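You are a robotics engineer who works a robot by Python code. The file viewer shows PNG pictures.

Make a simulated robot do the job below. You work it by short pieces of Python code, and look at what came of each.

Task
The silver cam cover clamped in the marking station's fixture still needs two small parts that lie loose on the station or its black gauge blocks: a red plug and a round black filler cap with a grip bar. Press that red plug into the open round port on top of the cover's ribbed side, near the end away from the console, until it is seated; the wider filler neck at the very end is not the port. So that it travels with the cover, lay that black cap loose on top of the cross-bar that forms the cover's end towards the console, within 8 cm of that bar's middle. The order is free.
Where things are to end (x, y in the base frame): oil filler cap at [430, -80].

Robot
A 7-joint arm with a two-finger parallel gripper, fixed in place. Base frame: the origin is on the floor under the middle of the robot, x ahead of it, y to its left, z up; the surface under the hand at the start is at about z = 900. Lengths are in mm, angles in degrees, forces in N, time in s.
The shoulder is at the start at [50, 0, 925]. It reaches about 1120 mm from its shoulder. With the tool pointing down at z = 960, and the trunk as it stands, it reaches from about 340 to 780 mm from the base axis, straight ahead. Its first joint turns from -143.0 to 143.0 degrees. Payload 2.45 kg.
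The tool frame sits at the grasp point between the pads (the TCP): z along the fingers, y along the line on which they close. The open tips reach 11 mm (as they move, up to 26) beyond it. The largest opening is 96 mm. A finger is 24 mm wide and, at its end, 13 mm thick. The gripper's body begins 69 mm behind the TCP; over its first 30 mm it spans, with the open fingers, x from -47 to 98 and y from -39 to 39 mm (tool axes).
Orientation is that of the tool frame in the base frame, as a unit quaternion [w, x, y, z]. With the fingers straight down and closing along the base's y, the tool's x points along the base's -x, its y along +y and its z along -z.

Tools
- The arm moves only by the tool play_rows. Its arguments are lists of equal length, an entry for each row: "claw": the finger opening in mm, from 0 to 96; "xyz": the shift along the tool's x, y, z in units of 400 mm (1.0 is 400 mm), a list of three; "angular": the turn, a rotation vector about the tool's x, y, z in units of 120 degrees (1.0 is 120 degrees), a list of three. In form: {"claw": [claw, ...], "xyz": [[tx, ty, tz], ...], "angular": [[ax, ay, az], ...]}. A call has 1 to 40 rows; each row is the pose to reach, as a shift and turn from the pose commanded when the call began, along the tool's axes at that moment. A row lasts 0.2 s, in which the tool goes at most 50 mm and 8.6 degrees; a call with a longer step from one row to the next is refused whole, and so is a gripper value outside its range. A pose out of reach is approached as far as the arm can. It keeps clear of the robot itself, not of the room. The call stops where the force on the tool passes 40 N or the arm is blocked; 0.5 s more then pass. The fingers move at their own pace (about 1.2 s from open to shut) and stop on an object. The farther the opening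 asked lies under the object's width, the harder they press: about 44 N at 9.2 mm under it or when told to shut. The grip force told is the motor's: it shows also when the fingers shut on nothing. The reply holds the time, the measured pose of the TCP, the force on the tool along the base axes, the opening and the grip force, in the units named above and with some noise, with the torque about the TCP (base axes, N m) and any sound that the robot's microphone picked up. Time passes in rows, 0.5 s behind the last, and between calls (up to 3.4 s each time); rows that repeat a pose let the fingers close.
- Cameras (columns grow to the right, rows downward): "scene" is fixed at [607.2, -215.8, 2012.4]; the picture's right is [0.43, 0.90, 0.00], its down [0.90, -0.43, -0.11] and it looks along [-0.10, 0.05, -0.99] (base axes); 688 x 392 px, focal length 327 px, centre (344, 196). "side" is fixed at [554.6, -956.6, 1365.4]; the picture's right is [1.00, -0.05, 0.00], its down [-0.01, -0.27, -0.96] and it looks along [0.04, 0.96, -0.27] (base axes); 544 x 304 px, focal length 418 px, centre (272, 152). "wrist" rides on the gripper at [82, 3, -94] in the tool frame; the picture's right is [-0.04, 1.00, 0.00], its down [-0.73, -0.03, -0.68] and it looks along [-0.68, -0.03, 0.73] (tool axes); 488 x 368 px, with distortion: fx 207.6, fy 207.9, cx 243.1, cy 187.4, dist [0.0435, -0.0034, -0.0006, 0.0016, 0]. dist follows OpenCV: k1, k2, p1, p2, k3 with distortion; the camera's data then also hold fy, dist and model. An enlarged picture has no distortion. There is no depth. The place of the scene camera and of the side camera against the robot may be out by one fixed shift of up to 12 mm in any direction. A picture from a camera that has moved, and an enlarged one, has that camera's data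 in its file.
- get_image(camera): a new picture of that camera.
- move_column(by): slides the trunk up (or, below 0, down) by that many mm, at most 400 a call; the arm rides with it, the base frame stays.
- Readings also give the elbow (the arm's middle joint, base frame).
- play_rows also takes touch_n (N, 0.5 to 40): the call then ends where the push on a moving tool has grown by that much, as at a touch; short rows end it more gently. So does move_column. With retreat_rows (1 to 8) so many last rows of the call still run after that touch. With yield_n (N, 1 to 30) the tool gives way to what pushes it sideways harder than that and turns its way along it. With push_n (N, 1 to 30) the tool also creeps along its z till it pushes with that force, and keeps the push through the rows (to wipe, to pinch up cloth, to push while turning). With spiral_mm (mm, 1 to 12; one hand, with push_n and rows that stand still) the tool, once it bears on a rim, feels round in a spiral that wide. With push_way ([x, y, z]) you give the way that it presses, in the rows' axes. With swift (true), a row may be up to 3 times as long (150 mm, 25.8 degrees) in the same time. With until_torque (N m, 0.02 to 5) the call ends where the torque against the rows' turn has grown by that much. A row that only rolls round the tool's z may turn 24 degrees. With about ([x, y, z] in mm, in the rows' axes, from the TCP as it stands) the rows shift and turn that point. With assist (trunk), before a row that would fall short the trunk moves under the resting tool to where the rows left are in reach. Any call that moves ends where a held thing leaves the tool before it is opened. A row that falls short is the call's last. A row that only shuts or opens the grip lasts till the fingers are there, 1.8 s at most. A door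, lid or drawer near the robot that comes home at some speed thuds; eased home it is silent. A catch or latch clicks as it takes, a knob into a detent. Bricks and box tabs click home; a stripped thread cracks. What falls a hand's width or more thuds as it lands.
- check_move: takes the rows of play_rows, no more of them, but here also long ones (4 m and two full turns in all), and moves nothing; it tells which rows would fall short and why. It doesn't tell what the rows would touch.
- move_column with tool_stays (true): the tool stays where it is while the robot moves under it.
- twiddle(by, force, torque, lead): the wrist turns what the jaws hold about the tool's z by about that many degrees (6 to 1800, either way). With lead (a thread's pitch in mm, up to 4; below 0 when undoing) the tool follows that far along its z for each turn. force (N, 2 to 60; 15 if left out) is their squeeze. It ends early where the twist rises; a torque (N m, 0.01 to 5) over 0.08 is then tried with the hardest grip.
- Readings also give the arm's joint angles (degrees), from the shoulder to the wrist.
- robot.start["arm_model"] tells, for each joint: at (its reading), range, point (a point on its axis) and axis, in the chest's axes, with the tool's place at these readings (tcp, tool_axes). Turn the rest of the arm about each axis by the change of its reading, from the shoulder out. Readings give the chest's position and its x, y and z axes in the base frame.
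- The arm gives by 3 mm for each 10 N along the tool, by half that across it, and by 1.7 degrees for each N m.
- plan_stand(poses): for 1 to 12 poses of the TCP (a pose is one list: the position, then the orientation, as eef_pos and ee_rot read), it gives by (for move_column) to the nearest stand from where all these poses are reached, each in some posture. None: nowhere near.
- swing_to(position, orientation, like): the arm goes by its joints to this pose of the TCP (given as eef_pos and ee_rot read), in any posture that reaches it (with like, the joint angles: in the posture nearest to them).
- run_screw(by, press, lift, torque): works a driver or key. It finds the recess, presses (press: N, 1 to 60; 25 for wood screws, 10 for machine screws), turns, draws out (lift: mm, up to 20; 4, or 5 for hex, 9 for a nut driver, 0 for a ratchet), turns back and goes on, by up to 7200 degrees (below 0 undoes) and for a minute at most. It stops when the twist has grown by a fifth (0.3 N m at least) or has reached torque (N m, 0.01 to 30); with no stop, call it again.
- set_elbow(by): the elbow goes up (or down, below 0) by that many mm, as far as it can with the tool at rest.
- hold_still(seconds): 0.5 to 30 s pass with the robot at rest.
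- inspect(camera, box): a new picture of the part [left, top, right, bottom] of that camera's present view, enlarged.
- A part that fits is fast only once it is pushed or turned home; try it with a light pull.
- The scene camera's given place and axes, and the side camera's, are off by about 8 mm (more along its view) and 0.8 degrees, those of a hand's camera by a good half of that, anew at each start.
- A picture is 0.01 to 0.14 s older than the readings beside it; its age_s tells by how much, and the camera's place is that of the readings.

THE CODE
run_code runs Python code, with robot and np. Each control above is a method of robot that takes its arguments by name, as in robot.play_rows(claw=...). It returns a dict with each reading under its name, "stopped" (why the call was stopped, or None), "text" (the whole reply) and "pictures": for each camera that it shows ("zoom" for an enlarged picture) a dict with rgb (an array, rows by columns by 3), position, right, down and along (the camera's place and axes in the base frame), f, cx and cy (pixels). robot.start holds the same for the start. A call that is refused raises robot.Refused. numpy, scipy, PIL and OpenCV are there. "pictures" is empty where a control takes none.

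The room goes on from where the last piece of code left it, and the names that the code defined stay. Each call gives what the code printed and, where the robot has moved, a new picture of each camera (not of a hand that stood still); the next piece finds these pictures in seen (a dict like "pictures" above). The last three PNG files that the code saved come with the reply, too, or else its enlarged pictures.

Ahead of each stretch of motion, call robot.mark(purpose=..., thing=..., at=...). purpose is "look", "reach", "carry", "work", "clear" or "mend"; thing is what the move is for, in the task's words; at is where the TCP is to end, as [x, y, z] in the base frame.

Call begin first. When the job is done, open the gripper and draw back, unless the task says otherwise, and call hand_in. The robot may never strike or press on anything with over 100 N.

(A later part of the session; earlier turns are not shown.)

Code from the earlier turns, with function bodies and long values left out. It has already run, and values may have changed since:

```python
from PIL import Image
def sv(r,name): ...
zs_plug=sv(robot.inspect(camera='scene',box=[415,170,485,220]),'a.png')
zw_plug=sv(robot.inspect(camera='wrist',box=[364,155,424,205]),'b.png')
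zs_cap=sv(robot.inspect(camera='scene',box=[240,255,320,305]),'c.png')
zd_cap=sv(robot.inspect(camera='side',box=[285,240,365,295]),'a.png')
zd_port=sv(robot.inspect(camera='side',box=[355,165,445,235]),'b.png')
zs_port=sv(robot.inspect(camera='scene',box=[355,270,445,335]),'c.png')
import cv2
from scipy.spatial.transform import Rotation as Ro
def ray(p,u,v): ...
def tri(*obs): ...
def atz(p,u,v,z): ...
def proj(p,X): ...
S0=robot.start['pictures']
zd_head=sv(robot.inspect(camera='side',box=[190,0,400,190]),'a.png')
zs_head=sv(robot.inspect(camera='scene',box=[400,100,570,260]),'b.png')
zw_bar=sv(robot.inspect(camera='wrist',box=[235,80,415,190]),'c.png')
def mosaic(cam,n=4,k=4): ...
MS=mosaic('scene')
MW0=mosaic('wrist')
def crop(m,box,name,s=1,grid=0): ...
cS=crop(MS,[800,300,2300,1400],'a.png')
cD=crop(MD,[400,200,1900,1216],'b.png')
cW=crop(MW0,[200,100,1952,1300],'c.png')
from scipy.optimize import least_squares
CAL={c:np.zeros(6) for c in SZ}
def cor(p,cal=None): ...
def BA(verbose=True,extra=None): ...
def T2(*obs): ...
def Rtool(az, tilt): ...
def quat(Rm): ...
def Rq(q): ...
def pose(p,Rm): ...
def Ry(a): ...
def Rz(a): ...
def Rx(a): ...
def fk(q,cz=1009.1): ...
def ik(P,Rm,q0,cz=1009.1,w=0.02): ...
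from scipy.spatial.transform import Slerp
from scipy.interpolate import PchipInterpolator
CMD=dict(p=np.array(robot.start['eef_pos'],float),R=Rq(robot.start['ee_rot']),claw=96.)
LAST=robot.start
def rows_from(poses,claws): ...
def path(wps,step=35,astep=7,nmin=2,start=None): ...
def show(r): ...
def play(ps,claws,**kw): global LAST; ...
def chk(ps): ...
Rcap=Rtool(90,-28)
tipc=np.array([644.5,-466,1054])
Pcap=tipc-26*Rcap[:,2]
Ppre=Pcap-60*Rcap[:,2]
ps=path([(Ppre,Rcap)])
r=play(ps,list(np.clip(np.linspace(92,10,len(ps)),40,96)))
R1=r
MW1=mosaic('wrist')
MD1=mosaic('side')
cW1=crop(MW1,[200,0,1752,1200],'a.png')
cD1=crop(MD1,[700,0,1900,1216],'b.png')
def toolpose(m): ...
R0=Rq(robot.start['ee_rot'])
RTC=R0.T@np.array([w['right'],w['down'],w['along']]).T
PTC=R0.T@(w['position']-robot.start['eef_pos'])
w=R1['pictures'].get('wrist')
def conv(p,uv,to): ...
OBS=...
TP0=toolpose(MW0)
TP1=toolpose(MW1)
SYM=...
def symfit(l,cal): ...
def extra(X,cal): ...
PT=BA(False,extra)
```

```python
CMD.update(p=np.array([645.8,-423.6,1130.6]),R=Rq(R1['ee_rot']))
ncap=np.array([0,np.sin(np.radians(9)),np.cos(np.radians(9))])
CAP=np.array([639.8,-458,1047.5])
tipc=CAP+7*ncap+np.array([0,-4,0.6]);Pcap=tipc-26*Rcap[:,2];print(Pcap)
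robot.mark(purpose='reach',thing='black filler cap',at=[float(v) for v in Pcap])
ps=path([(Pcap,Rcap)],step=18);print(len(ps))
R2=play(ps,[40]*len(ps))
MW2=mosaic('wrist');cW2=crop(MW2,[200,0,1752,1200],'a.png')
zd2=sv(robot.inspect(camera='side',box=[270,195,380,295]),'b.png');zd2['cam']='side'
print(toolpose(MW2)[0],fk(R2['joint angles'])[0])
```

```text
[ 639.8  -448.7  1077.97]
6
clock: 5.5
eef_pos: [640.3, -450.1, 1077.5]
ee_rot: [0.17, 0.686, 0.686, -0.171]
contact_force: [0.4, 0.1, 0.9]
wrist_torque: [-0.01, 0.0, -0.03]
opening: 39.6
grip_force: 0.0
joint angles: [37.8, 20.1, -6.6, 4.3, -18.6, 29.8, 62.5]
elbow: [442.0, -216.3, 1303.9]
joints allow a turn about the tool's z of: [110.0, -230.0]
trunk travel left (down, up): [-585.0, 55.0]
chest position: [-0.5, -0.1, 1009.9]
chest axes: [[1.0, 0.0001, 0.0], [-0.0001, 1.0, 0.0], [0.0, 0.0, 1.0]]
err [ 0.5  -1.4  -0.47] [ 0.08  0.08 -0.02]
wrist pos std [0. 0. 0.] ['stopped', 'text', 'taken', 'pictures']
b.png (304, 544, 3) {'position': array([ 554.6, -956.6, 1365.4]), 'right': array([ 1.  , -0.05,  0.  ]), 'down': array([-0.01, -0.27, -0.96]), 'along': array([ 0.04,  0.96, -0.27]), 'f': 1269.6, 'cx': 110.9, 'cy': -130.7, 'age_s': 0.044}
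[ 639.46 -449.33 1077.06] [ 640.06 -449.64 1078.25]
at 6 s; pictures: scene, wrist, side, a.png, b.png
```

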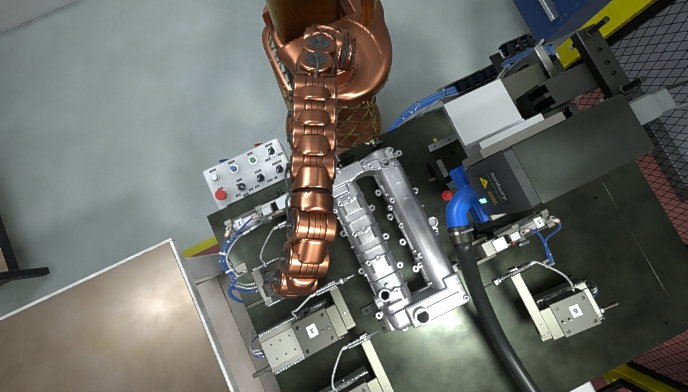

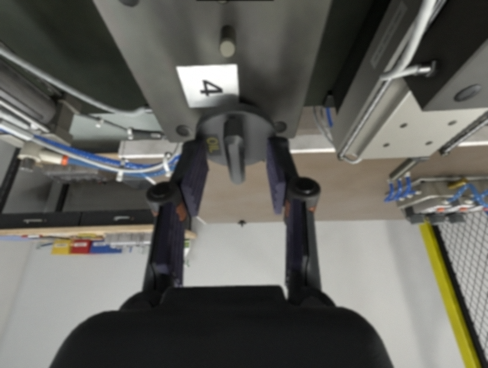

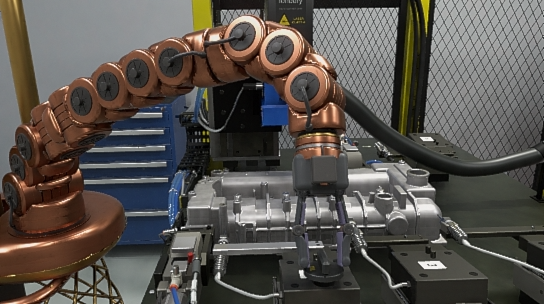

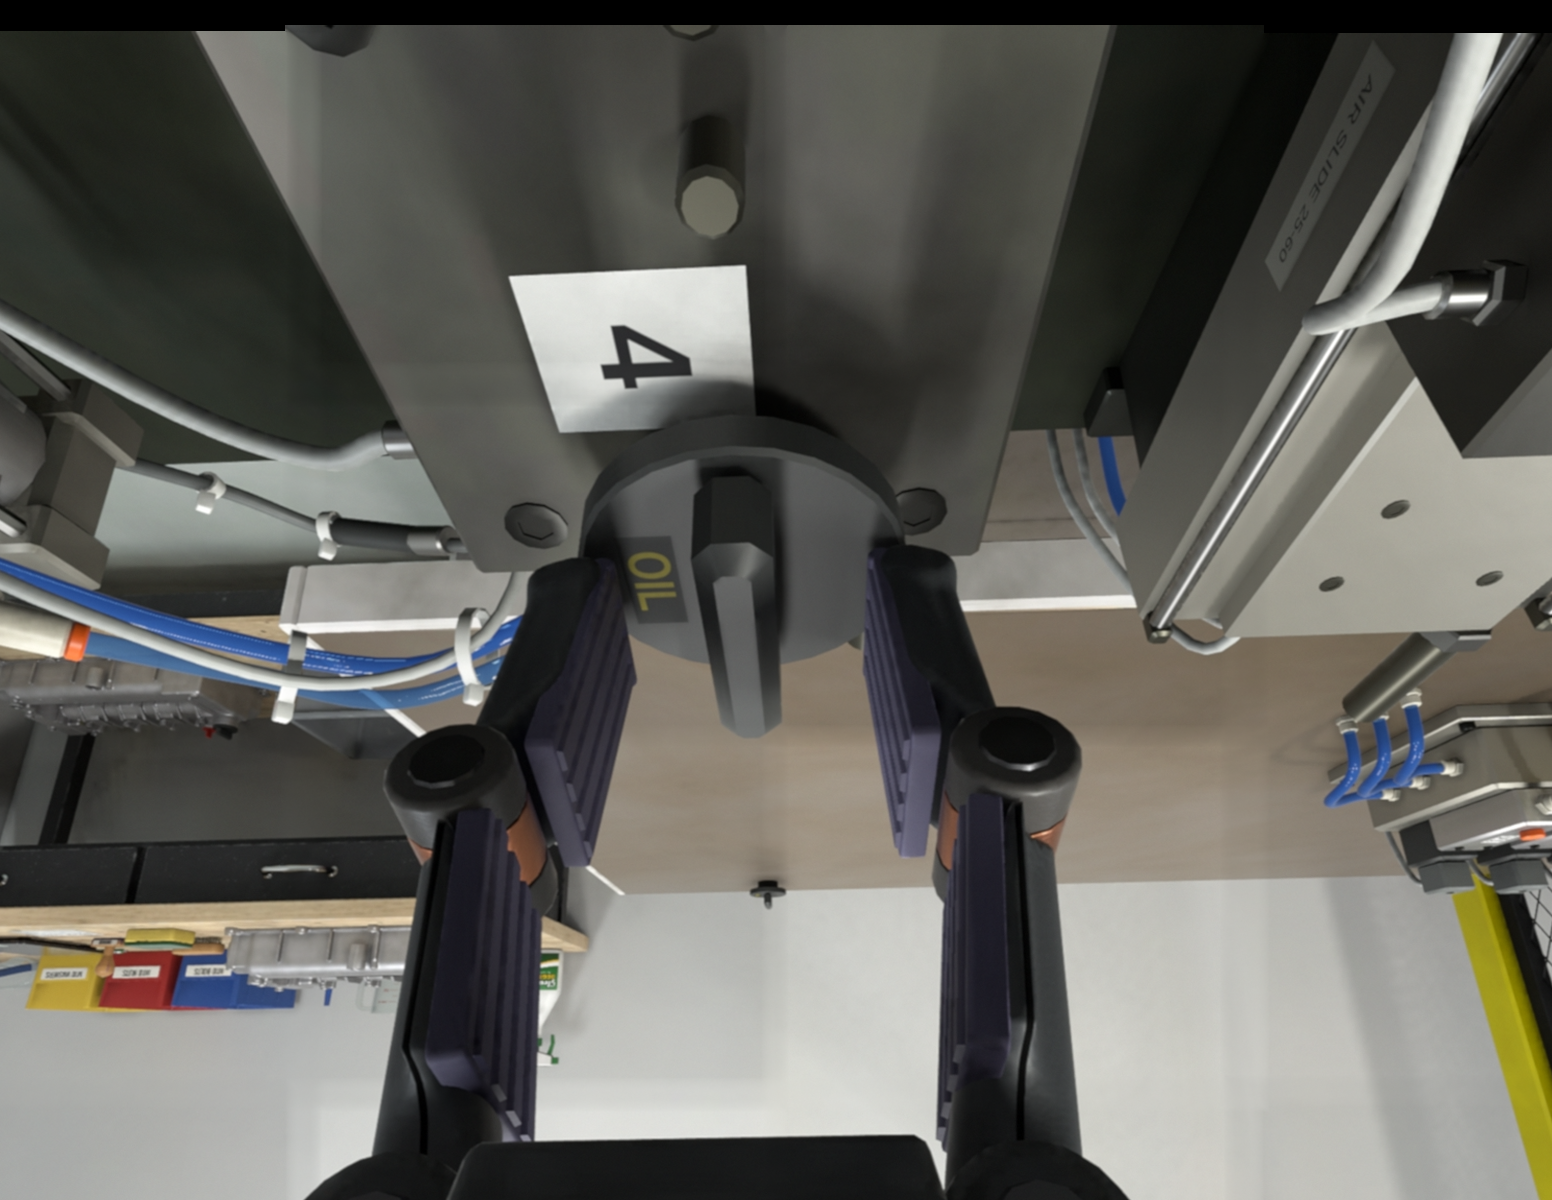

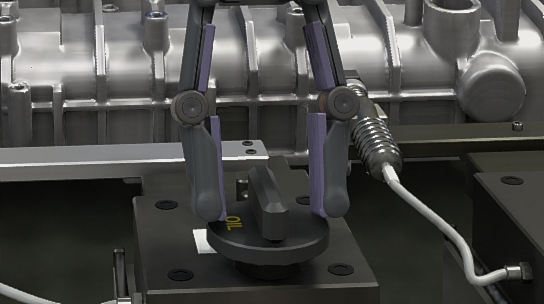

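```python
robot.mark(purpose='reach',thing='black filler cap',at=[float(v) for v in Pcap])
R3=play([(Pcap,Rcap)],[0])
OBS+=[('s41',cW2,(536,525)),('s44',cW2,(917,511)),('cbf',cW2,(732,577)),('cbn',cW2,(751,737)),('l4a',cW2,(509,276)),('l4b',cW2,(746,265)),('p4',cW2,(710,207)),
('h1',cW1,(1261,405)),('h1',cW2,(1395,509)),('h2',cW1,(1220,477)),('h2',cW2,(1331,583)),('h3',cW1,(1351,472)),('h3',cW2,(1489,578)),('bc',cW1,(1277,335)),('bc',cW2,(1463,457))]
TP2=toolpose(MW2)
SYM['k40']+=[(TP2,cD,conv(zd2,(189,107),cD),(-1,-1)),(TP2,cD,conv(zd2,(344,103),cD),(-1,1))]
PT=BA(False,extra)
for k in ('cbf','cbn','s41','s44','s42','A','B','port','plug','dot1','dot2','G','K'): print(k,PT[k])
def rect(m,z,x0,x1,y0,y1,s=5,g=20):
    c=cor(m);xs=np.arange(x0,x1,1/s);ys=np.arange(y0,y1,1/s);X,Y=np.meshgrid(xs,ys,indexing='ij')
    d=np.stack([X,Y,np.full_like(X,z)],-1)-c['position'];w=d@c['along']
    im=cv2.remap(m['rgb'],(c['cx']+c['f']*(d@c['right'])/w-.5).astype(np.float32),(c['cy']+c['f']*(d@c['down'])/w-.5).astype(np.float32),cv2.INTER_CUBIC)
    for x in range(x0,x1,g):
        cv2.putText(im,str(x),(0,int((x-x0)*s)+4),0,.4,(255,0,0))
        for y in range(y0,y1,g): cv2.circle(im,(int((y-y0)*s),int((x-x0)*s)),1,(255,0,0),-1)
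    for y in range(y0,y1,g): cv2.putText(im,str(y),(int((y-y0)*s)-12,12),0,.4,(255,0,0))
    return im
Image.fromarray(np.vstack([rect(MS,1034,380,500,-220,60),rect(MW0,1034,380,500,-220,60)])).save('a.png')
zd3=sv(robot.inspect(camera='side',box=[178,165,238,215]),'b.png');zd3['cam']='side'
zw3=sv(robot.inspect(camera='wrist',box=[160,85,320,215]),'c.png');zw3['cam']='wrist'
```

```text
clock: 6.7
eef_pos: [640.2, -450.0, 1077.7]
ee_rot: [0.17, 0.687, 0.686, -0.171]
contact_force: [-0.2, 0.0, 1.0]
mean force: [-0.12, 0.27, 0.99]
wrist_torque: [-0.02, 0.01, -0.02]
opening: 11.1
grip_force: 42.6
joint angles: [37.8, 20.1, -6.6, 4.3, -18.6, 29.8, 62.5]
elbow: [442.0, -216.3, 1303.9]
joints allow a turn about the tool's z of: [110.0, -230.0]
trunk travel left (down, up): [-585.0, 55.0]
chest position: [-0.5, 0.0, 1009.9]
chest axes: [[1.0, 0.0, 0.0], [0.0, 1.0, 0.0], [0.0, 0.0, 1.0]]
err [ 0.4  -1.3  -0.27] [ 0.1   0.06 -0.1 ]
{'scene': array([-5.09, -8.82, 18.33,  0.25,  0.07, -0.33]), 'side': array([ 1.51,  6.11, 17.69, -0.25, -0.65,  0.35]), 'wrist': array([ 3.94,  2.92,  3.28, -0.31,  0.16,  0.23])} sd [3.49 3.26 1.76 0.2  0.21 0.15 1.74 2.2  1.54 0.12 0.17 0.1  0.3  1.81
 1.52 0.07 0.13 0.1 ] rms 0.8294994769309224
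outlier pl1 side (1001, 385) [1.63 3.21]
cbf [ 639.81 -432.6  1067.26]
cbn [ 639.77 -474.99 1073.98]
s41 [ 601.34 -466.06 1035.06]
s44 [ 670.65 -465.78 1035.34]
s42 [ 601.21 -389.29 1023.31]
A [ 421.95 -150.24 1043.61]
B [ 431.15  -74.27 1039.65]
port [ 802.73 -183.53 1041.64]
plug [629.22 148.66 919.21]
dot1 [ 359.56 -280.78  907.71]
dot2 [ 400.12 -281.97  905.14]
G [ 513.48 -186.92 1038.07]
K [ 701.53 -186.96 1039.78]
b.png (304, 544, 3) {'position': array([ 554.6, -956.6, 1365.4]), 'right': array([ 1.  , -0.05,  0.  ]), 'down': array([-0.01, -0.27, -0.96]), 'along': array([ 0.04,  0.96, -0.27]), 'f': 2539.1, 'cx': 661.1, 'cy': -79.0, 'age_s': 0.029}
c.png (372, 488, 3) {'position': array([ 643.4, -333.4, 1122.3]), 'right': array([ 1.  , -0.04,  0.02]), 'down': array([-0.03, -0.33,  0.94]), 'along': array([-0.03, -0.94, -0.33]), 'f': 600.9, 'cx': 253.1, 'cy': 292.6, 'age_s': 0.024}
at 7 s; pictures: scene, wrist, side, a.png, b.png, c.png
```

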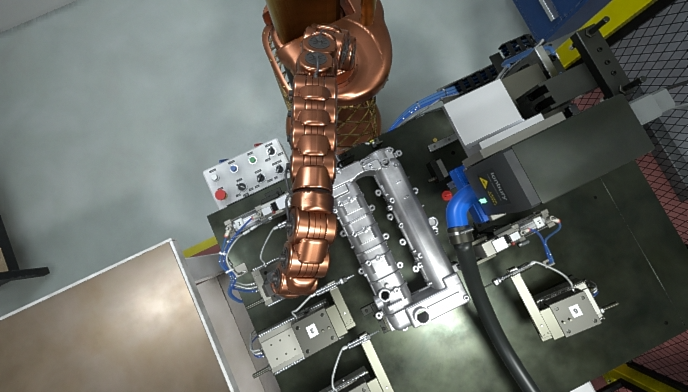

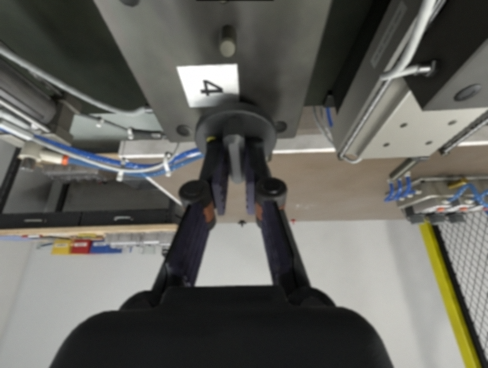

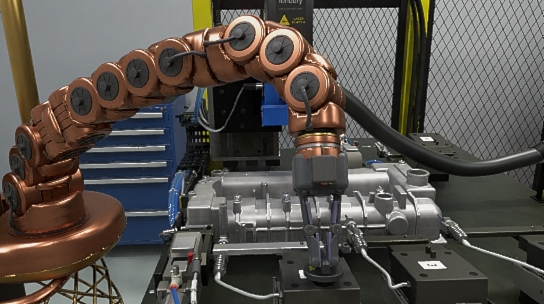

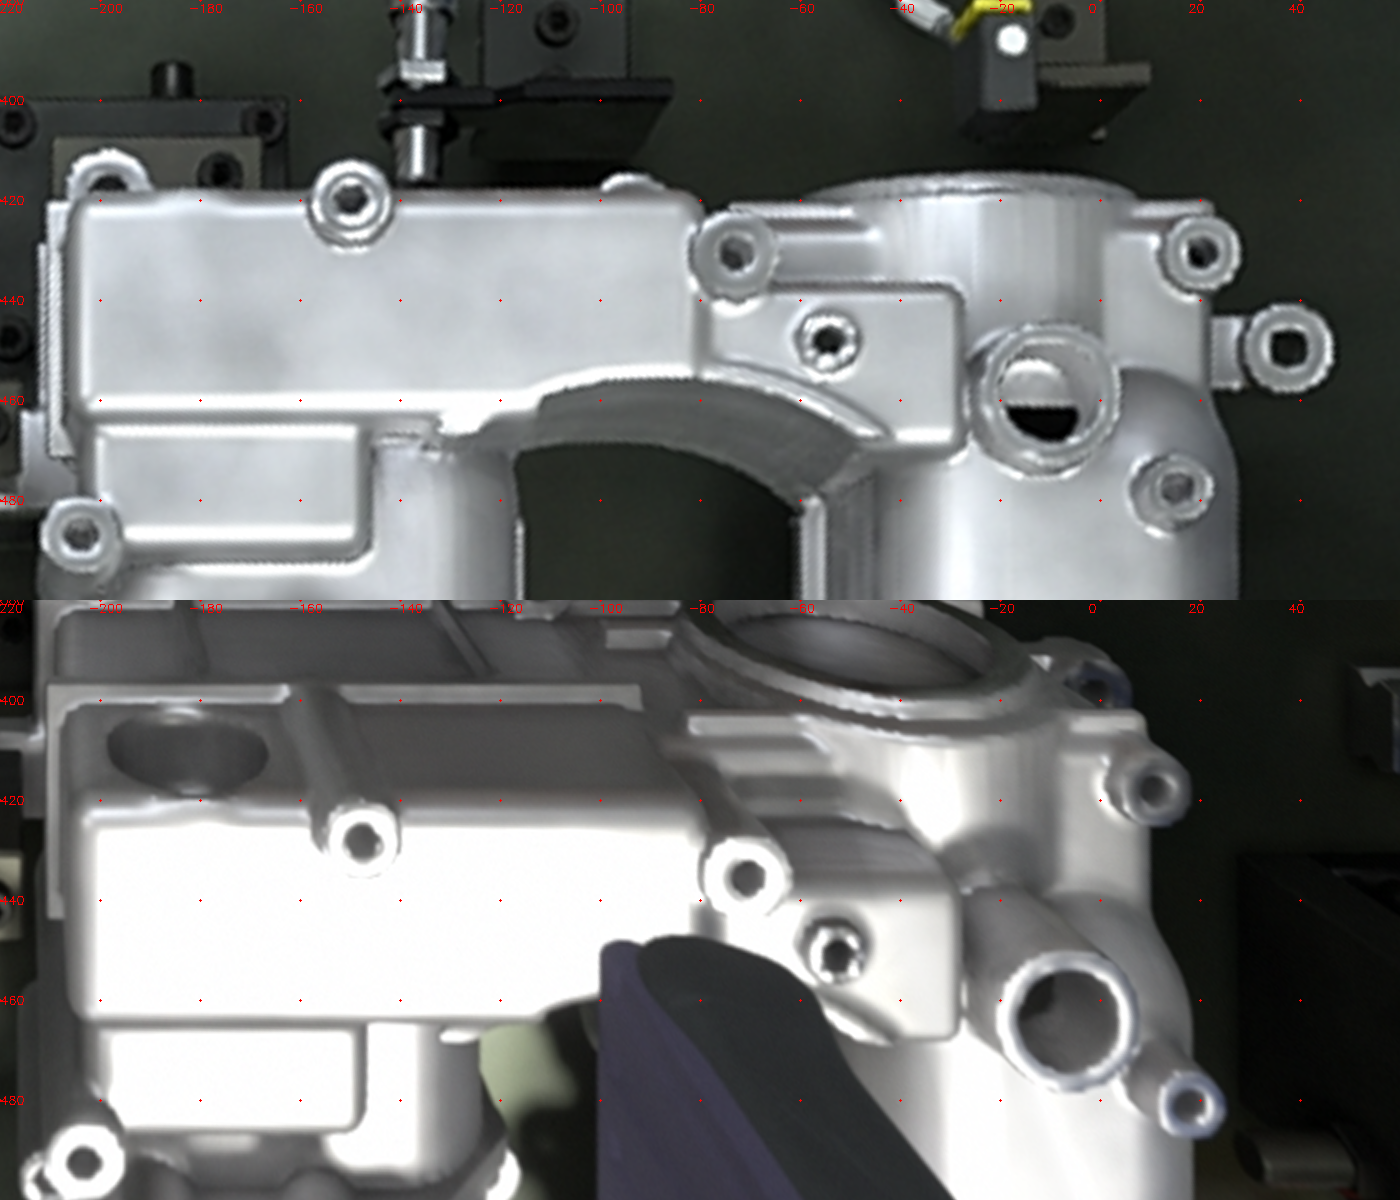

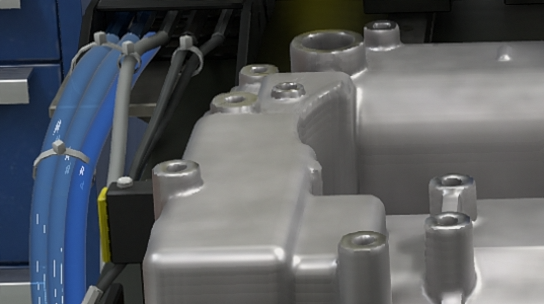

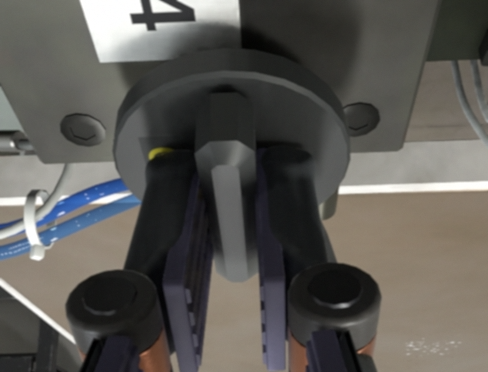

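```python
CMD.update(p=np.array([640,-449.6,1077.6]))
capb_t=Rcap.T@(np.array([639.8,-460.3,1030.5])-CMD['p']);print(capb_t)
Rbar=Rtool(90,-19)
BAR=np.array([439.,-108,1034])
Pbar=BAR-Rbar@capb_t;print(Pbar)
ps=path([(CMD['p']+[-3,12,42],Rcap),(np.array([540,-275,1150.]),Rtool(90,-23)),(Pbar+[5,-8,52],Rbar),(Pbar+[0,0,20],Rbar)],step=36)
print(len(ps));r=chk(ps+[(Pbar,Rbar)])
if 'every row is in reach' in r:
    robot.mark(purpose='carry',thing='black filler cap',at=[float(v) for v in Pbar])
    R4=play(ps,[0]*len(ps))
    MW4=mosaic('wrist');cW4=crop(MW4,[200,0,1752,1200],'a.png');MD4=mosaic('side');cD4=crop(MD4,[300,0,1500,1100],'b.png')
    print(toolpose(MW4)[0],fk(R4['joint angles'])[0])
```

```text
[12.66 -0.2  46.61]
[ 439.2  -104.8  1082.19]
15
every row is in reach
clock: 10.1
eef_pos: [437.5, -106.7, 1103.4]
ee_rot: [0.115, 0.697, 0.698, -0.117]
contact_force: [-0.5, 0.2, 0.7]
wrist_torque: [-0.01, 0.04, -0.05]
opening: 11.1
grip_force: 43.8
joint angles: [11.7, 1.3, -11.7, 26.3, 5.2, 22.5, 78.7]
elbow: [244.1, 50.9, 1447.3]
joints allow a turn about the tool's z of: [120.0, -290.0]
trunk travel left (down, up): [-585.0, 55.0]
chest position: [-0.5, 0.1, 1009.9]
chest axes: [[1.0, 0.0, 0.0], [0.0, 1.0, -0.0001], [0.0, 0.0001, 1.0]]
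err [-1.7  -1.9   1.21] [0.12 0.17 0.05]
wrist pos std [0. 0. 0.] ['stopped', 'text', 'taken', 'pictures']
side pos std [0. 0. 0.] ['stopped', 'text', 'taken', 'pictures']
[ 436.82 -106.68 1103.51] [ 437.52 -107.   1104.23]
at 10 s; pictures: scene, wrist, side, a.png, b.png
```

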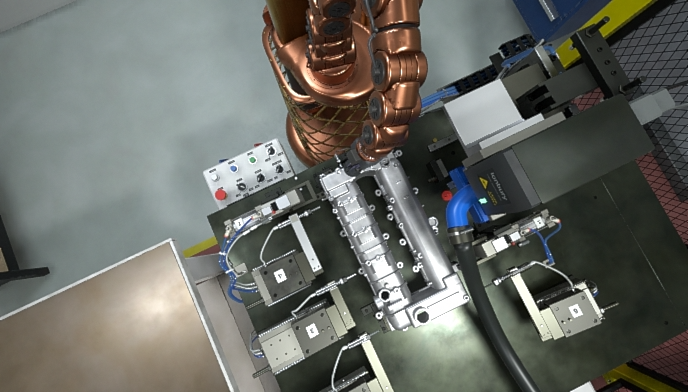

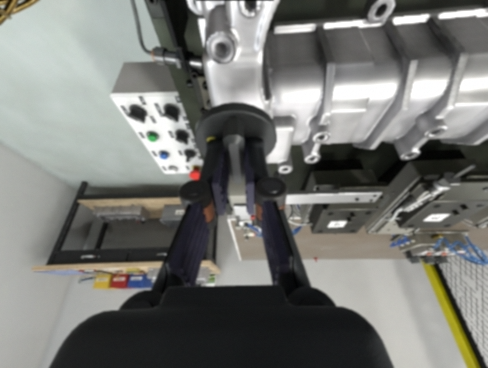

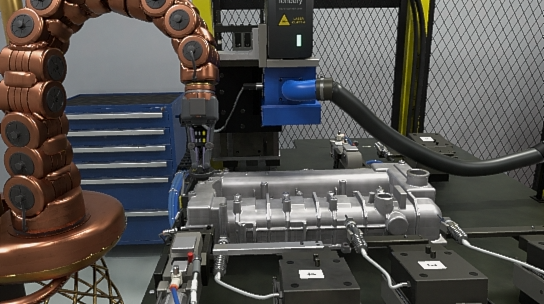

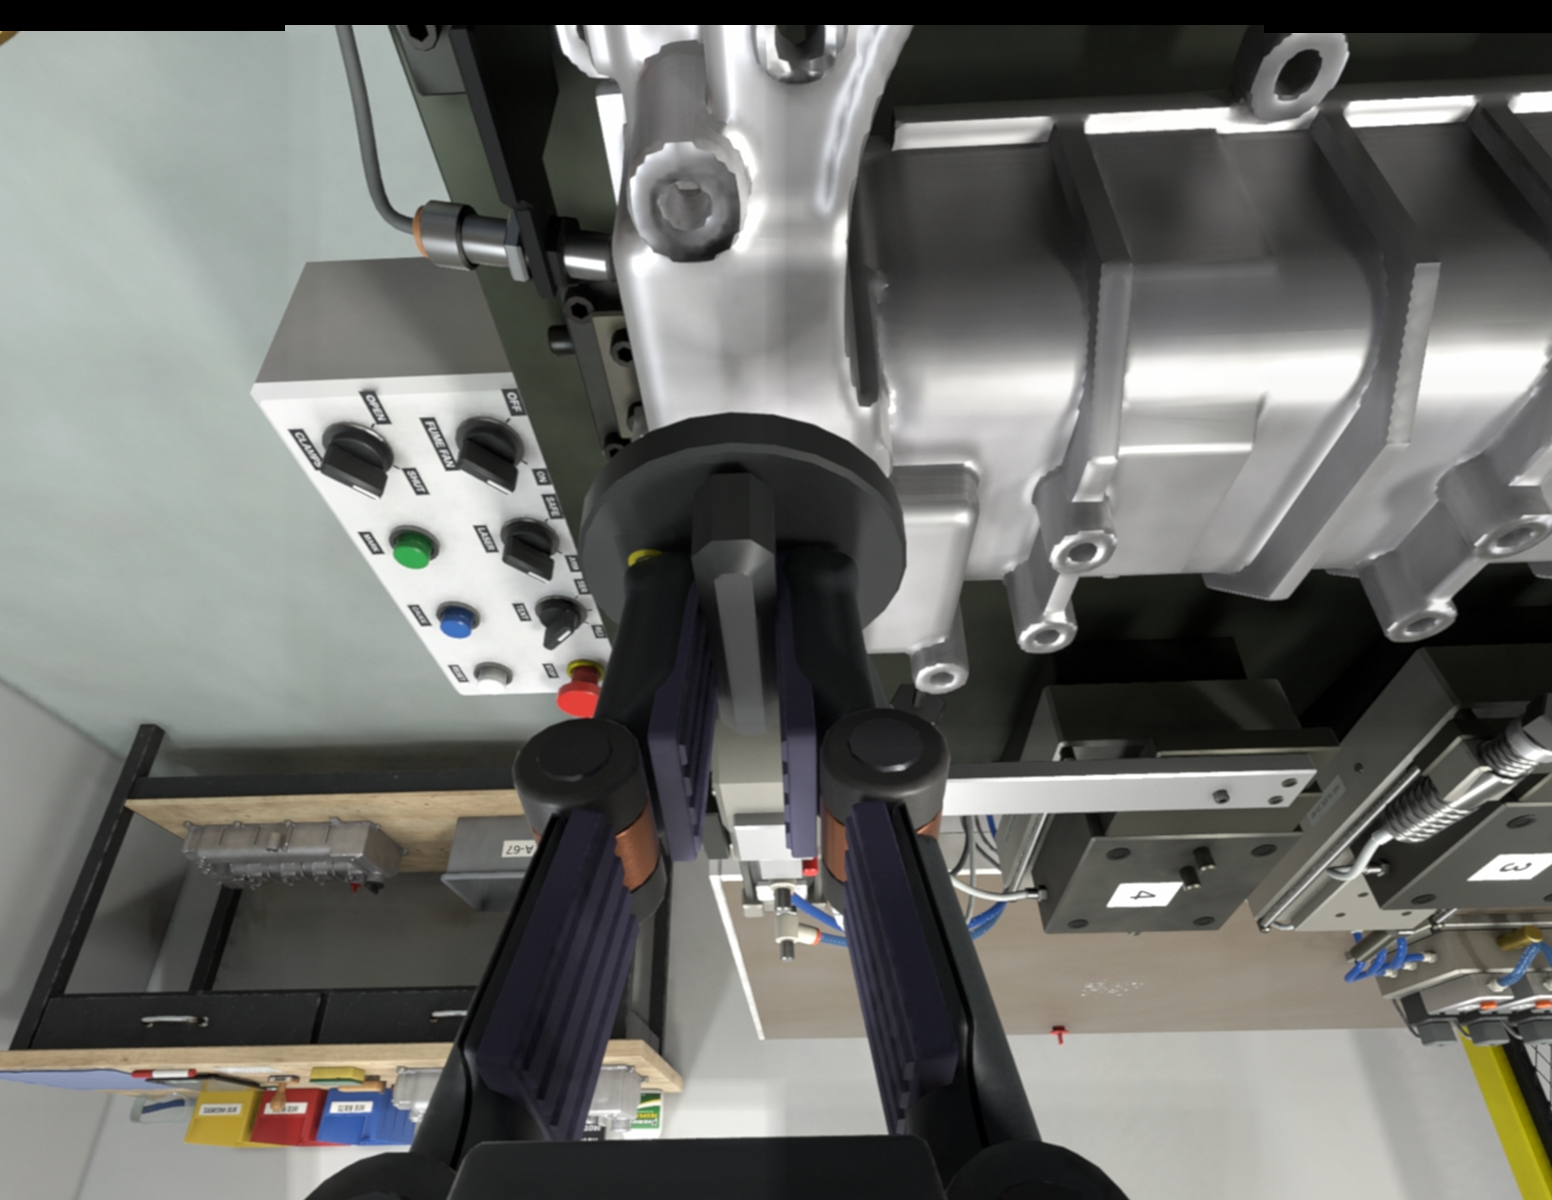

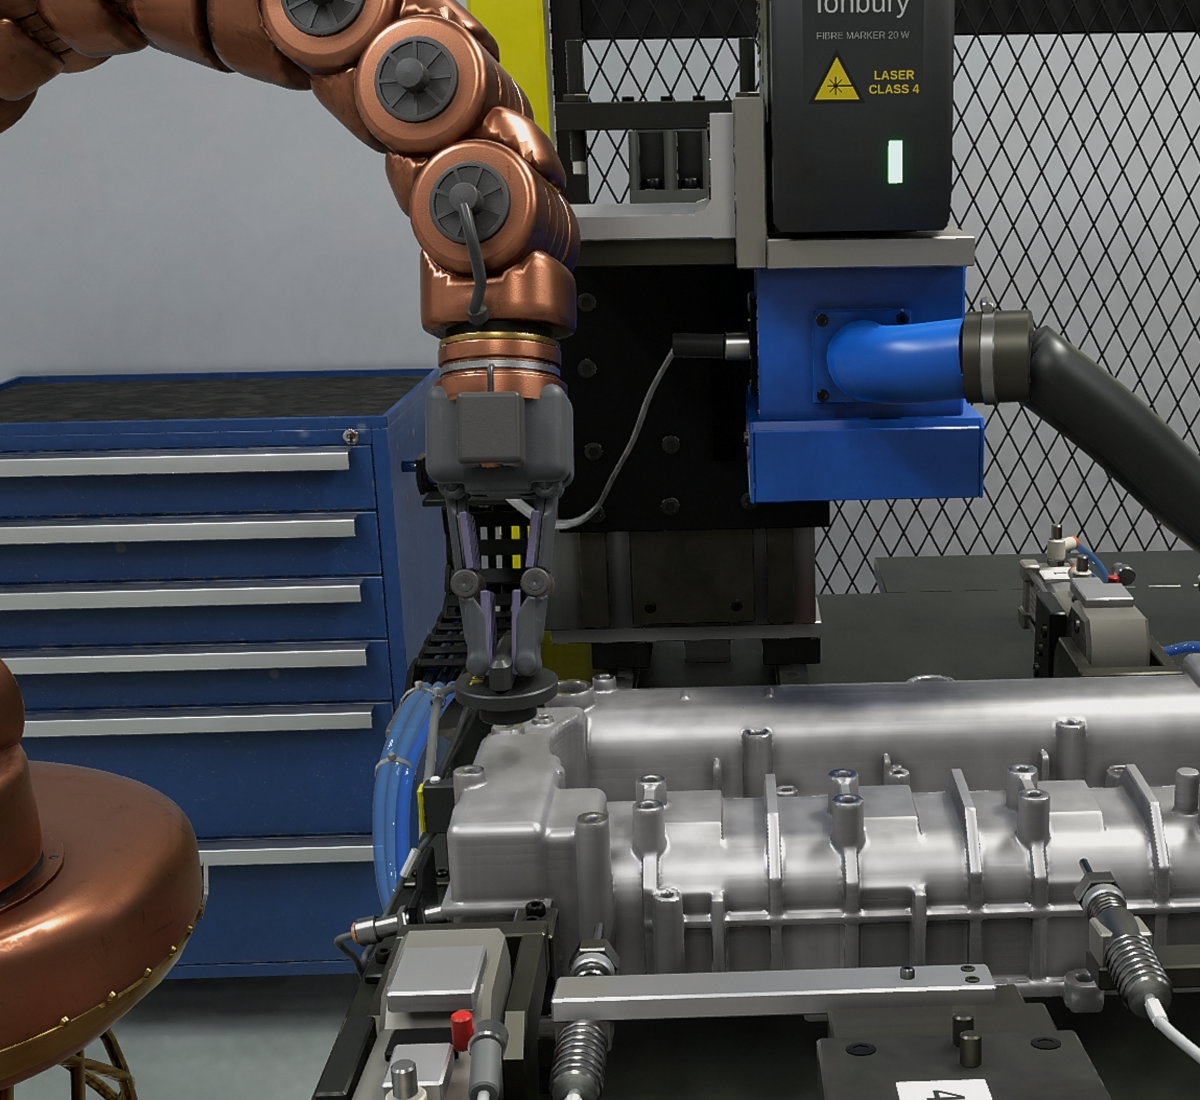

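```python
from scipy.sparse import lil_matrix
for k,uv in dict(B=(686,203),H=(1082,552),G=(1045,636),F=(940,678),J=(1517,536),I=(1421,625),pin4=(1222,797),a41=(1275,800),a42=(1289,783),s42=(1118,853),s43=(1264,850),s41=(1078,923),s44=(1204,921),s32=(1522,821),s31=(1422,898),lab3=(1516,868),p4=(1193,886),l4a=(1121,884),l4b=(1181,882),gb=(412,550),bb=(456,623),wb=(492,678)).items(): OBS.append((k,cW4,uv))
OBS+=[('gb',cS,(209,339)),('bb',cS,(134,374)),('wb',cS,(59,409))]
TP4=toolpose(MW4)
TPS={0:TP0,1:TP1,2:TP2,4:TP4}
for i,l in {0:[cW,MW0,zw_plug,zw_bar],1:[cW1,MW1],2:[cW2,MW2],4:[cW4,MW4]}.items():
    for p in l: p['pid']=i
SY={'k96':[(0,cW,(126,764),(1,-1)),(0,cW,(1333,733),(1,1)),(0,cD,(177,129),(-1,1))],
    'k40':[(1,cW1,(446,757),(1,-1)),(1,cW1,(1018,741),(1,1)),(1,cD1,(505,738),(-1,-1)),(1,cD1,(701,733),(-1,1)),(2,cD,conv(zd2,(189,107),cD),(-1,-1)),(2,cD,conv(zd2,(344,103),cD),(-1,1))],
    'k11':[(4,cW4,(574,749),(1,-1)),(4,cW4,(885,741),(1,1)),(4,cD4,(464,583),(-1,-1)),(4,cD4,(537,581),(-1,1))]}
def rv(v): return cv2.Rodrigues(np.radians(np.asarray(v,float)))[0]
def tpc(i,cal=None):
    c=(cal or CAL).get(i,np.zeros(6));P,Rt=TPS[i];return P+c[:3],rv(c[3:])@Rt
def cor(p,cal=None):
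    cal=cal or CAL;c=cal[p['cam']]; Rm=np.array([p['right'],p['down'],p['along']]).T
    R2=Rm@rv(c[3:]);pos=p['position']+Rm@c[:3]
    if p.get('pid') in cal:
        e=cal[p['pid']];P=TPS[p['pid']][0];dR=rv(e[3:]);pos=P+e[:3]+dR@(pos-P);R2=dR@R2
    q=dict(p);q.update(position=pos,right=R2[:,0],down=R2[:,1],along=R2[:,2]); return q
def BA(showk=(),cons=None):
    names=sorted({o[0] for o in OBS if sum(1 for q in OBS if q[0]==o[0])>1})
    X0=[tri(*[(cor(p),*uv) for k,p,uv in OBS if k==n])[0] for n in names]
    sn=list(SY);allk=names+sn;X0+=[np.array([13,30,-25.])]*len(sn);ix={n:i for i,n in enumerate(allk)}
    ob=[o for o in OBS if o[0] in ix];ck=['scene','side','wrist']+list(TPS);nc=6*len(ck)
    pri=np.array([8,8,11,.6,.6,.6]*2+[3,3,5,.35,.35,.35]+[.6,.6,.6,.1,.1,.1]*len(TPS))
    sig=[np.hypot(1.0,0.3*p['f']/np.linalg.norm(X0[ix[k]]-p['position'])) for k,p,uv in ob]
    def res(x):
        cal={k:x[6*i:6*i+6] for i,k in enumerate(ck)};X=x[nc:].reshape(-1,3);cache={};r=[]
        def C(p):
            if id(p) not in cache: cache[id(p)]=cor(p,cal)
            return cache[id(p)]
        for (k,p,uv),s in zip(ob,sig): r.append((proj(C(p),X[ix[k]])-uv)/s)
        for k in sn:
            for i,p,uv,sg in SY[k]:
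                P,Rt=tpc(i,cal);r.append((proj(C(p),P+Rt@(X[ix[k]]*[*sg,1]))-uv)/(2.5 if p['cam']=='wrist' else 1.))
            r.append([(X[ix[k]][0]-X[ix[sn[0]]][0])/0.1])
        r.append(x[:nc]/pri)
        if cons: r.append(cons(lambda n:X[ix[n]]))
        return np.concatenate(r)
    s=least_squares(res,np.r_[np.concatenate([CAL.get(k,np.zeros(6)) for k in ck]),np.ravel(X0)],loss='soft_l1',f_scale=2,x_scale='jac',max_nfev=40)
    x=s.x;CAL.update({k:x[6*i:6*i+6] for i,k in enumerate(ck)});X=x[nc:].reshape(-1,3)
    sd=np.sqrt(np.diag(np.linalg.inv(s.jac.T@s.jac)));rr=s.fun[:2*len(ob)].reshape(-1,2)
    for i,k in enumerate(ck): print(k,CAL[k],'sd',sd[6*i:6*i+6])
    print('rms',rr.std())
    for o,e in zip(ob,rr):
        if np.linalg.norm(e)>3: print('outlier',o[0],o[1]['cam'],o[2],e)
    for n in list(showk)+sn: print(n,X[ix[n]],sd[nc:].reshape(-1,3)[ix[n]])
    return {n:X[ix[n]] for n in allk}
PT=BA(('cbf','cbn','s41','s44','s42','A','B','port','plug','dot1','dot2','G','H','K','L','r1'))
c=cor(cW4)
for uv in [(635,300),(648,420),(845,300),(855,410),(740,262)]: print(uv,atz(c,*uv,PT['B'][2]-3))
```

```text
scene [-4.03 -7.93 15.34  0.34  0.02 -0.32] sd [2.87 2.4  2.22 0.14 0.18 0.11]
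side [ 1.24  4.93 14.11 -0.47 -0.63  0.47] sd [1.4  2.26 1.63 0.11 0.12 0.1 ]
wrist [ 4.13  2.76  2.67 -0.07  0.11  0.09] sd [0.27 1.6  1.53 0.1  0.12 0.09]
0 [-0.09  0.01  0.01  0.08  0.02 -0.03] sd [0.48 0.55 0.48 0.09 0.09 0.07]
1 [ 0.15 -0.08  0.69 -0.02 -0.05 -0.01] sd [0.42 0.44 0.45 0.1  0.08 0.08]
2 [ 0.15  0.14 -0.26 -0.    0.    0.03] sd [0.43 0.44 0.45 0.1  0.09 0.08]
4 [-0.16 -0.09 -0.29 -0.01  0.07 -0.07] sd [0.48 0.52 0.46 0.09 0.09 0.08]
rms 0.6018961680473389
outlier r1 scene (939, 289) [ 0.6 -3.1]
outlier pl1 side (1001, 385) [1.48 2.98]
cbf [ 639.83 -433.63 1065.48] [0.47 1.15 2.14]
cbn [ 639.83 -476.22 1072.39] [0.51 1.21 2.12]
s41 [ 600.82 -467.   1033.1 ] [0.5  1.13 2.17]
s44 [ 671.04 -466.81 1033.18] [0.53 1.22 2.18]
s42 [ 600.89 -389.94 1021.  ] [0.52 1.08 2.23]
A [ 420.96 -149.85 1041.44] [0.61 0.82 2.39]
B [ 430.45  -73.11 1036.89] [0.59 0.79 2.36]
port [ 803.89 -183.11 1038.25] [0.94 1.27 2.42]
plug [629.16 151.25 914.76] [1.42 1.67 3.09]
dot1 [ 357.78 -281.3   904.91] [0.78 0.98 3.4 ]
dot2 [ 398.58 -282.43  902.2 ] [0.83 1.   3.24]
G [ 512.5  -186.88 1035.9 ] [0.53 0.86 2.29]
H [ 512.42 -153.71 1036.13] [0.54 0.86 2.31]
K [ 702.01 -186.61 1036.76] [0.78 1.12 2.39]
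L [ 702.34 -153.3  1036.47] [0.82 1.13 2.42]
r1 [462.51 189.77 917.74] [1.28 1.86 3.2 ]
k96 [ 12.56  61.51 -38.98] [0.38 0.46 2.22]
k40 [ 12.55  33.16 -23.96] [0.38 0.2  2.24]
k11 [ 12.56  18.16 -23.4 ] [0.39 0.22 2.26]
(635, 300) [ 419.63  -89.75 1033.89]
(648, 420) [ 417.7  -114.22 1033.89]
(845, 300) [ 455.06  -91.3  1033.89]
(855, 410) [ 457.88 -113.72 1033.89]
(740, 262) [ 437.78  -84.07 1033.89]
at 10 s; pictures: none, as the robot has not moved
```

```python
CMD.update(p=np.array([437.2,-106.7,1103.5]))
Pbar=np.array([437.5,-105,1078.])
robot.mark(purpose='carry',thing='black filler cap',at=[437.5,-105,1081.])
ps=[(CMD['p']+(Pbar-CMD['p'])*f,Rbar) for f in (.19,.38,.56,.70,.79,.86,.91,.955,1.)]
R5=play(ps,[0]*len(ps),touch_n=3)
zd5=sv(robot.inspect(camera='side',box=[170,150,240,210]),'b.png');zd5['cam']='side'
zw5=sv(robot.inspect(camera='wrist',box=[140,35,340,215]),'c.png');zw5['cam']='wrist'
```

```text
clock: 12.1
eef_pos: [438.6, -103.1, 1082.1]
ee_rot: [0.115, 0.697, 0.698, -0.117]
contact_force: [-0.3, 0.2, 1.4]
wrist_torque: [-0.01, -0.03, 0.03]
opening: 11.1
grip_force: 43.9
joint angles: [10.6, 1.7, -12.2, 27.1, 6.3, 21.2, 79.5]
elbow: [254.9, 56.4, 1435.7]
joints allow a turn about the tool's z of: [120.0, -290.0]
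trunk travel left (down, up): [-584.0, 56.0]
chest position: [-0.5, 0.1, 1009.8]
chest axes: [[1.0, 0.0, 0.0], [0.0, 1.0, -0.0001], [0.0, 0.0001, 1.0]]
stopped in row 8: the force on the tool changed by as much as was asked; the commanded pose now lies on the row's line, as far along as the tool got
err [1.1 1.9 4.1] [0.12 0.17 0.05]
b.png (304, 544, 3) {'position': array([ 554.6, -956.6, 1365.4]), 'right': array([ 1.  , -0.05,  0.  ]), 'down': array([-0.01, -0.27, -0.96]), 'along': array([ 0.04,  0.96, -0.27]), 'f': 2115.9, 'cx': 611.5, 'cy': 10.1, 'age_s': 0.03}
c.png (372, 488, 3) {'position': array([ 441.9,    4.7, 1144.5]), 'right': array([ 1.  , -0.04,  0.01]), 'down': array([-0.03, -0.48,  0.88]), 'along': array([-0.03, -0.88, -0.48]), 'f': 438.5, 'cx': 250.7, 'cy': 314.1, 'age_s': 0.025}
at 12 s; pictures: scene, wrist, side, b.png, c.png
```

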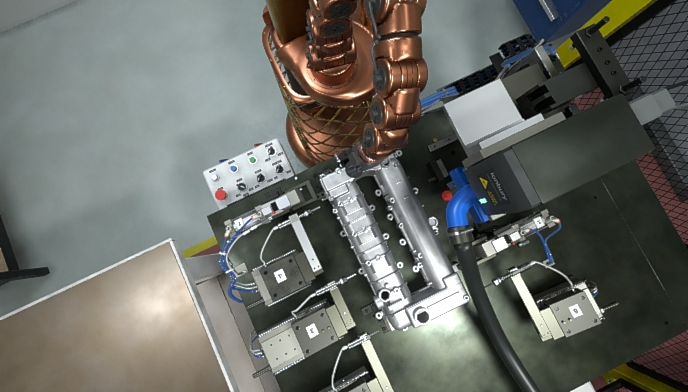

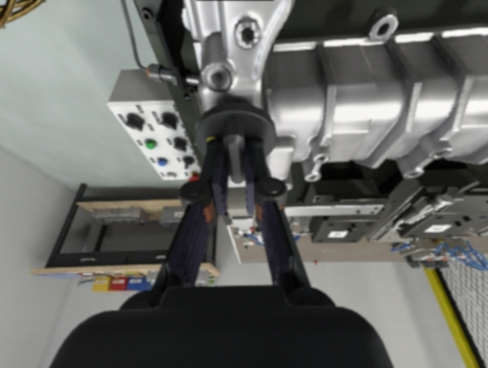

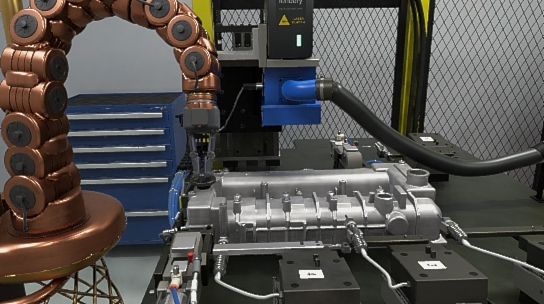

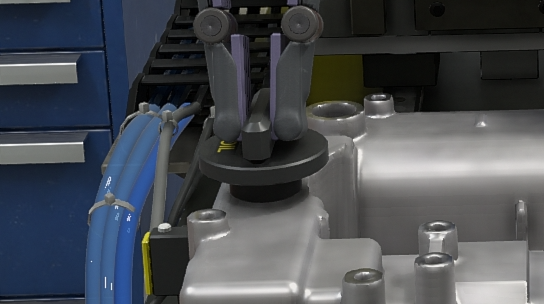

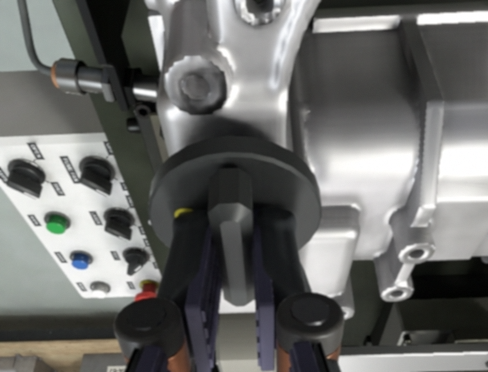

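```python
print('plug disc',T2((zw_plug,240,186),(zs_plug,321,201)))
print('plug tab top',T2((zw_plug,240,225),(zs_plug,316,204)),T2((zw_plug,295,223),(zs_plug,354,187)))
print('led',T2((zd_head,278,65),(zs_head,338,246)))
print('hood TL',T2((cD,651,232),(cW,1668,938)),T2((cD,651,232),(cS,1008,389)))
print('hood BL',T2((cD,651,303),(cW,1583,833),(cS,996,388)))
print('hood BR',T2((cD,884,297),(cW,1419,998),(cS,1098,595)))
print('clamp',T2((zd_head,318,142),(zs_head,283,330)))
print('white plate corner',T2((cD,426,20),(cS,976,120)))
print('head plate corner',T2((cD,637,40),(cS,1049,343)))
print('stop top',T2((cS,916,345),(cW,1470,489)),T2((cS,958,425),(cW,1420,595)),T2((cS,960,336),(cW,1532,487)))
print('stop pin',T2((cS,914,424),(cW,1357,566)))
print('boss',T2((cS,932,587),(cD,830,480)))
print('nubs',T2((cS,795,427),(cD,587,492)),T2((cS,825,487),(cD,669,490)))
print('block by port',T2((zd_port,288,124),(zs_port,277,233)),T2((zd_port,258,90),(zs_port,362,194)),'pin',T2((zd_port,150,121),(zs_port,268,97)),'neck',PT['neck'],'M',PT['M'])
# hose centre line from the two views
hs=np.array([(1055,680),(1068,760),(1090,850),(1125,940),(1170,1030),(1205,1100)],float);hd=np.array([(950,170),(1020,235),(1100,305),(1200,372),(1300,422),(1400,458),(1500,473)],float)
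def dens(a,n=150): t=np.linspace(0,1,len(a));return PchipInterpolator(t,a)(np.linspace(0,1,n))
HOSE=[];a_=cor(cS);b_=cor(cD)
for u in hs:
    best=min((tri((a_,*u),(b_,*v)) for v in dens(hd)),key=lambda t:t[1][0]);HOSE.append(best[0]);print('hose',best)
for z in (950,975,1000): print(z,'tube edge',atz(a_,880,510,z),'ring',atz(a_,861,462,z),'rib',atz(a_,895,522,z),'inner',atz(a_,790,560,z))
for y in (-20,-10,0,10):
    o,d=ray(b_,740,485);print('tube top tangent',o+d*(y-o[1])/d[1])
print('port dia',np.linalg.norm(atz(cor(zs_port),216,153,1038)-atz(cor(zs_port),291,153,1038)),np.linalg.norm(atz(cor(zs_port),226,153,1038)-atz(cor(zs_port),281,153,1038)),'plug dia',np.linalg.norm(atz(cor(zs_plug),282,201,914)-atz(cor(zs_plug),360,201,914)))
Image.fromarray(rect(MS,1000,500,860,-80,240,s=3,g=20)).save('a.png')
```

```text
plug disc (array([629.1 , 150.93, 914.59]), array([0.28, 0.28]))
plug tab top (array([628.98, 141.52, 933.91]), array([0.18, 0.18])) (array([629.29, 159.53, 933.6 ]), array([0.1, 0.1]))
led (array([ 656.85,   71.23, 1331.13]), array([0.2, 0.2]))
hood TL (array([ 570.13,  113.93, 1164.82]), array([0.48, 0.48])) (array([ 571.52,  105.46, 1165.83]), array([1.64, 1.64]))
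hood BL (array([ 568.87,  115.81, 1117.93]), array([0.6 , 1.12, 1.5 ]))
hood BR (array([ 721.04,  115.14, 1119.52]), array([0.86, 2.72, 2.21]))
clamp (array([ 714.08,   31.98, 1222.45]), array([1.33, 1.33]))
white plate corner (array([ 434.56,  108.24, 1298.9 ]), array([0.02, 0.02]))
head plate corner (array([ 563.27,   91.51, 1286.32]), array([0.05, 0.05]))
stop top (array([503.7 , 135.01, 954.26]), array([1.29, 1.29])) (array([574.65, 138.61, 955.34]), array([2.5, 2.5])) (array([510.9 , 175.31, 944.49]), array([0.21, 0.21]))
stop pin (array([560.3 , 107.46, 943.42]), array([1.04, 1.04]))
boss (array([ 678.08,   41.34, 1018.86]), array([0.19, 0.19]))
nubs (array([ 527.13,    0.51, 1028.76]), array([0.51, 0.51])) (array([ 576.68,    0.57, 1028.8 ]), array([0.05, 0.05]))
block by port (array([ 840.21, -189.46, 1044.58]), array([0.03, 0.03])) (array([ 841.18, -145.53, 1044.24]), array([0.26, 0.26])) pin (array([ 784.03, -165.51, 1037.87]), array([0.02, 0.02])) neck [ 894.07 -115.84 1061.52] M [ 804.56 -147.74 1037.84]
hose (array([ 743.71,   31.15, 1212.98]), array([1.6, 1.6]))
hose (array([ 798.31,   30.71, 1165.  ]), array([0.02, 0.02]))
hose (array([ 870.71,   33.5 , 1107.25]), array([0.19, 0.19]))
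hose (array([ 947.93,   39.58, 1062.41]), array([0.41, 0.41]))
hose (array([1031.46,   49.19, 1025.3 ]), array([0.51, 0.51]))
hose (array([1090.15,   52.76, 1011.95]), array([0.12, 0.12]))
950 tube edge [610.67  49.78 950.  ] ring [569.35  53.51 950.  ] rib [624.47  56.3  950.  ] inner [615.72 -33.57 950.  ]
975 tube edge [610.34  43.45 975.  ] ring [570.   47.1 975. ] rib [623.81  49.82 975.  ] inner [615.27 -37.9  975.  ]
1000 tube edge [ 610.01   37.13 1000.  ] ring [ 570.66   40.69 1000.  ] rib [ 623.15   43.34 1000.  ] inner [ 614.82  -42.24 1000.  ]
tube top tangent [ 617.82  -20.   1038.04]
tube top tangent [ 618.48  -10.   1034.6 ]
tube top tangent [ 619.15    0.   1031.15]
tube top tangent [ 619.81   10.   1027.7 ]
port dia 35.483009655333554 26.020873743934164 plug dia 33.20266335885654
at 12 s; pictures: a.png
```

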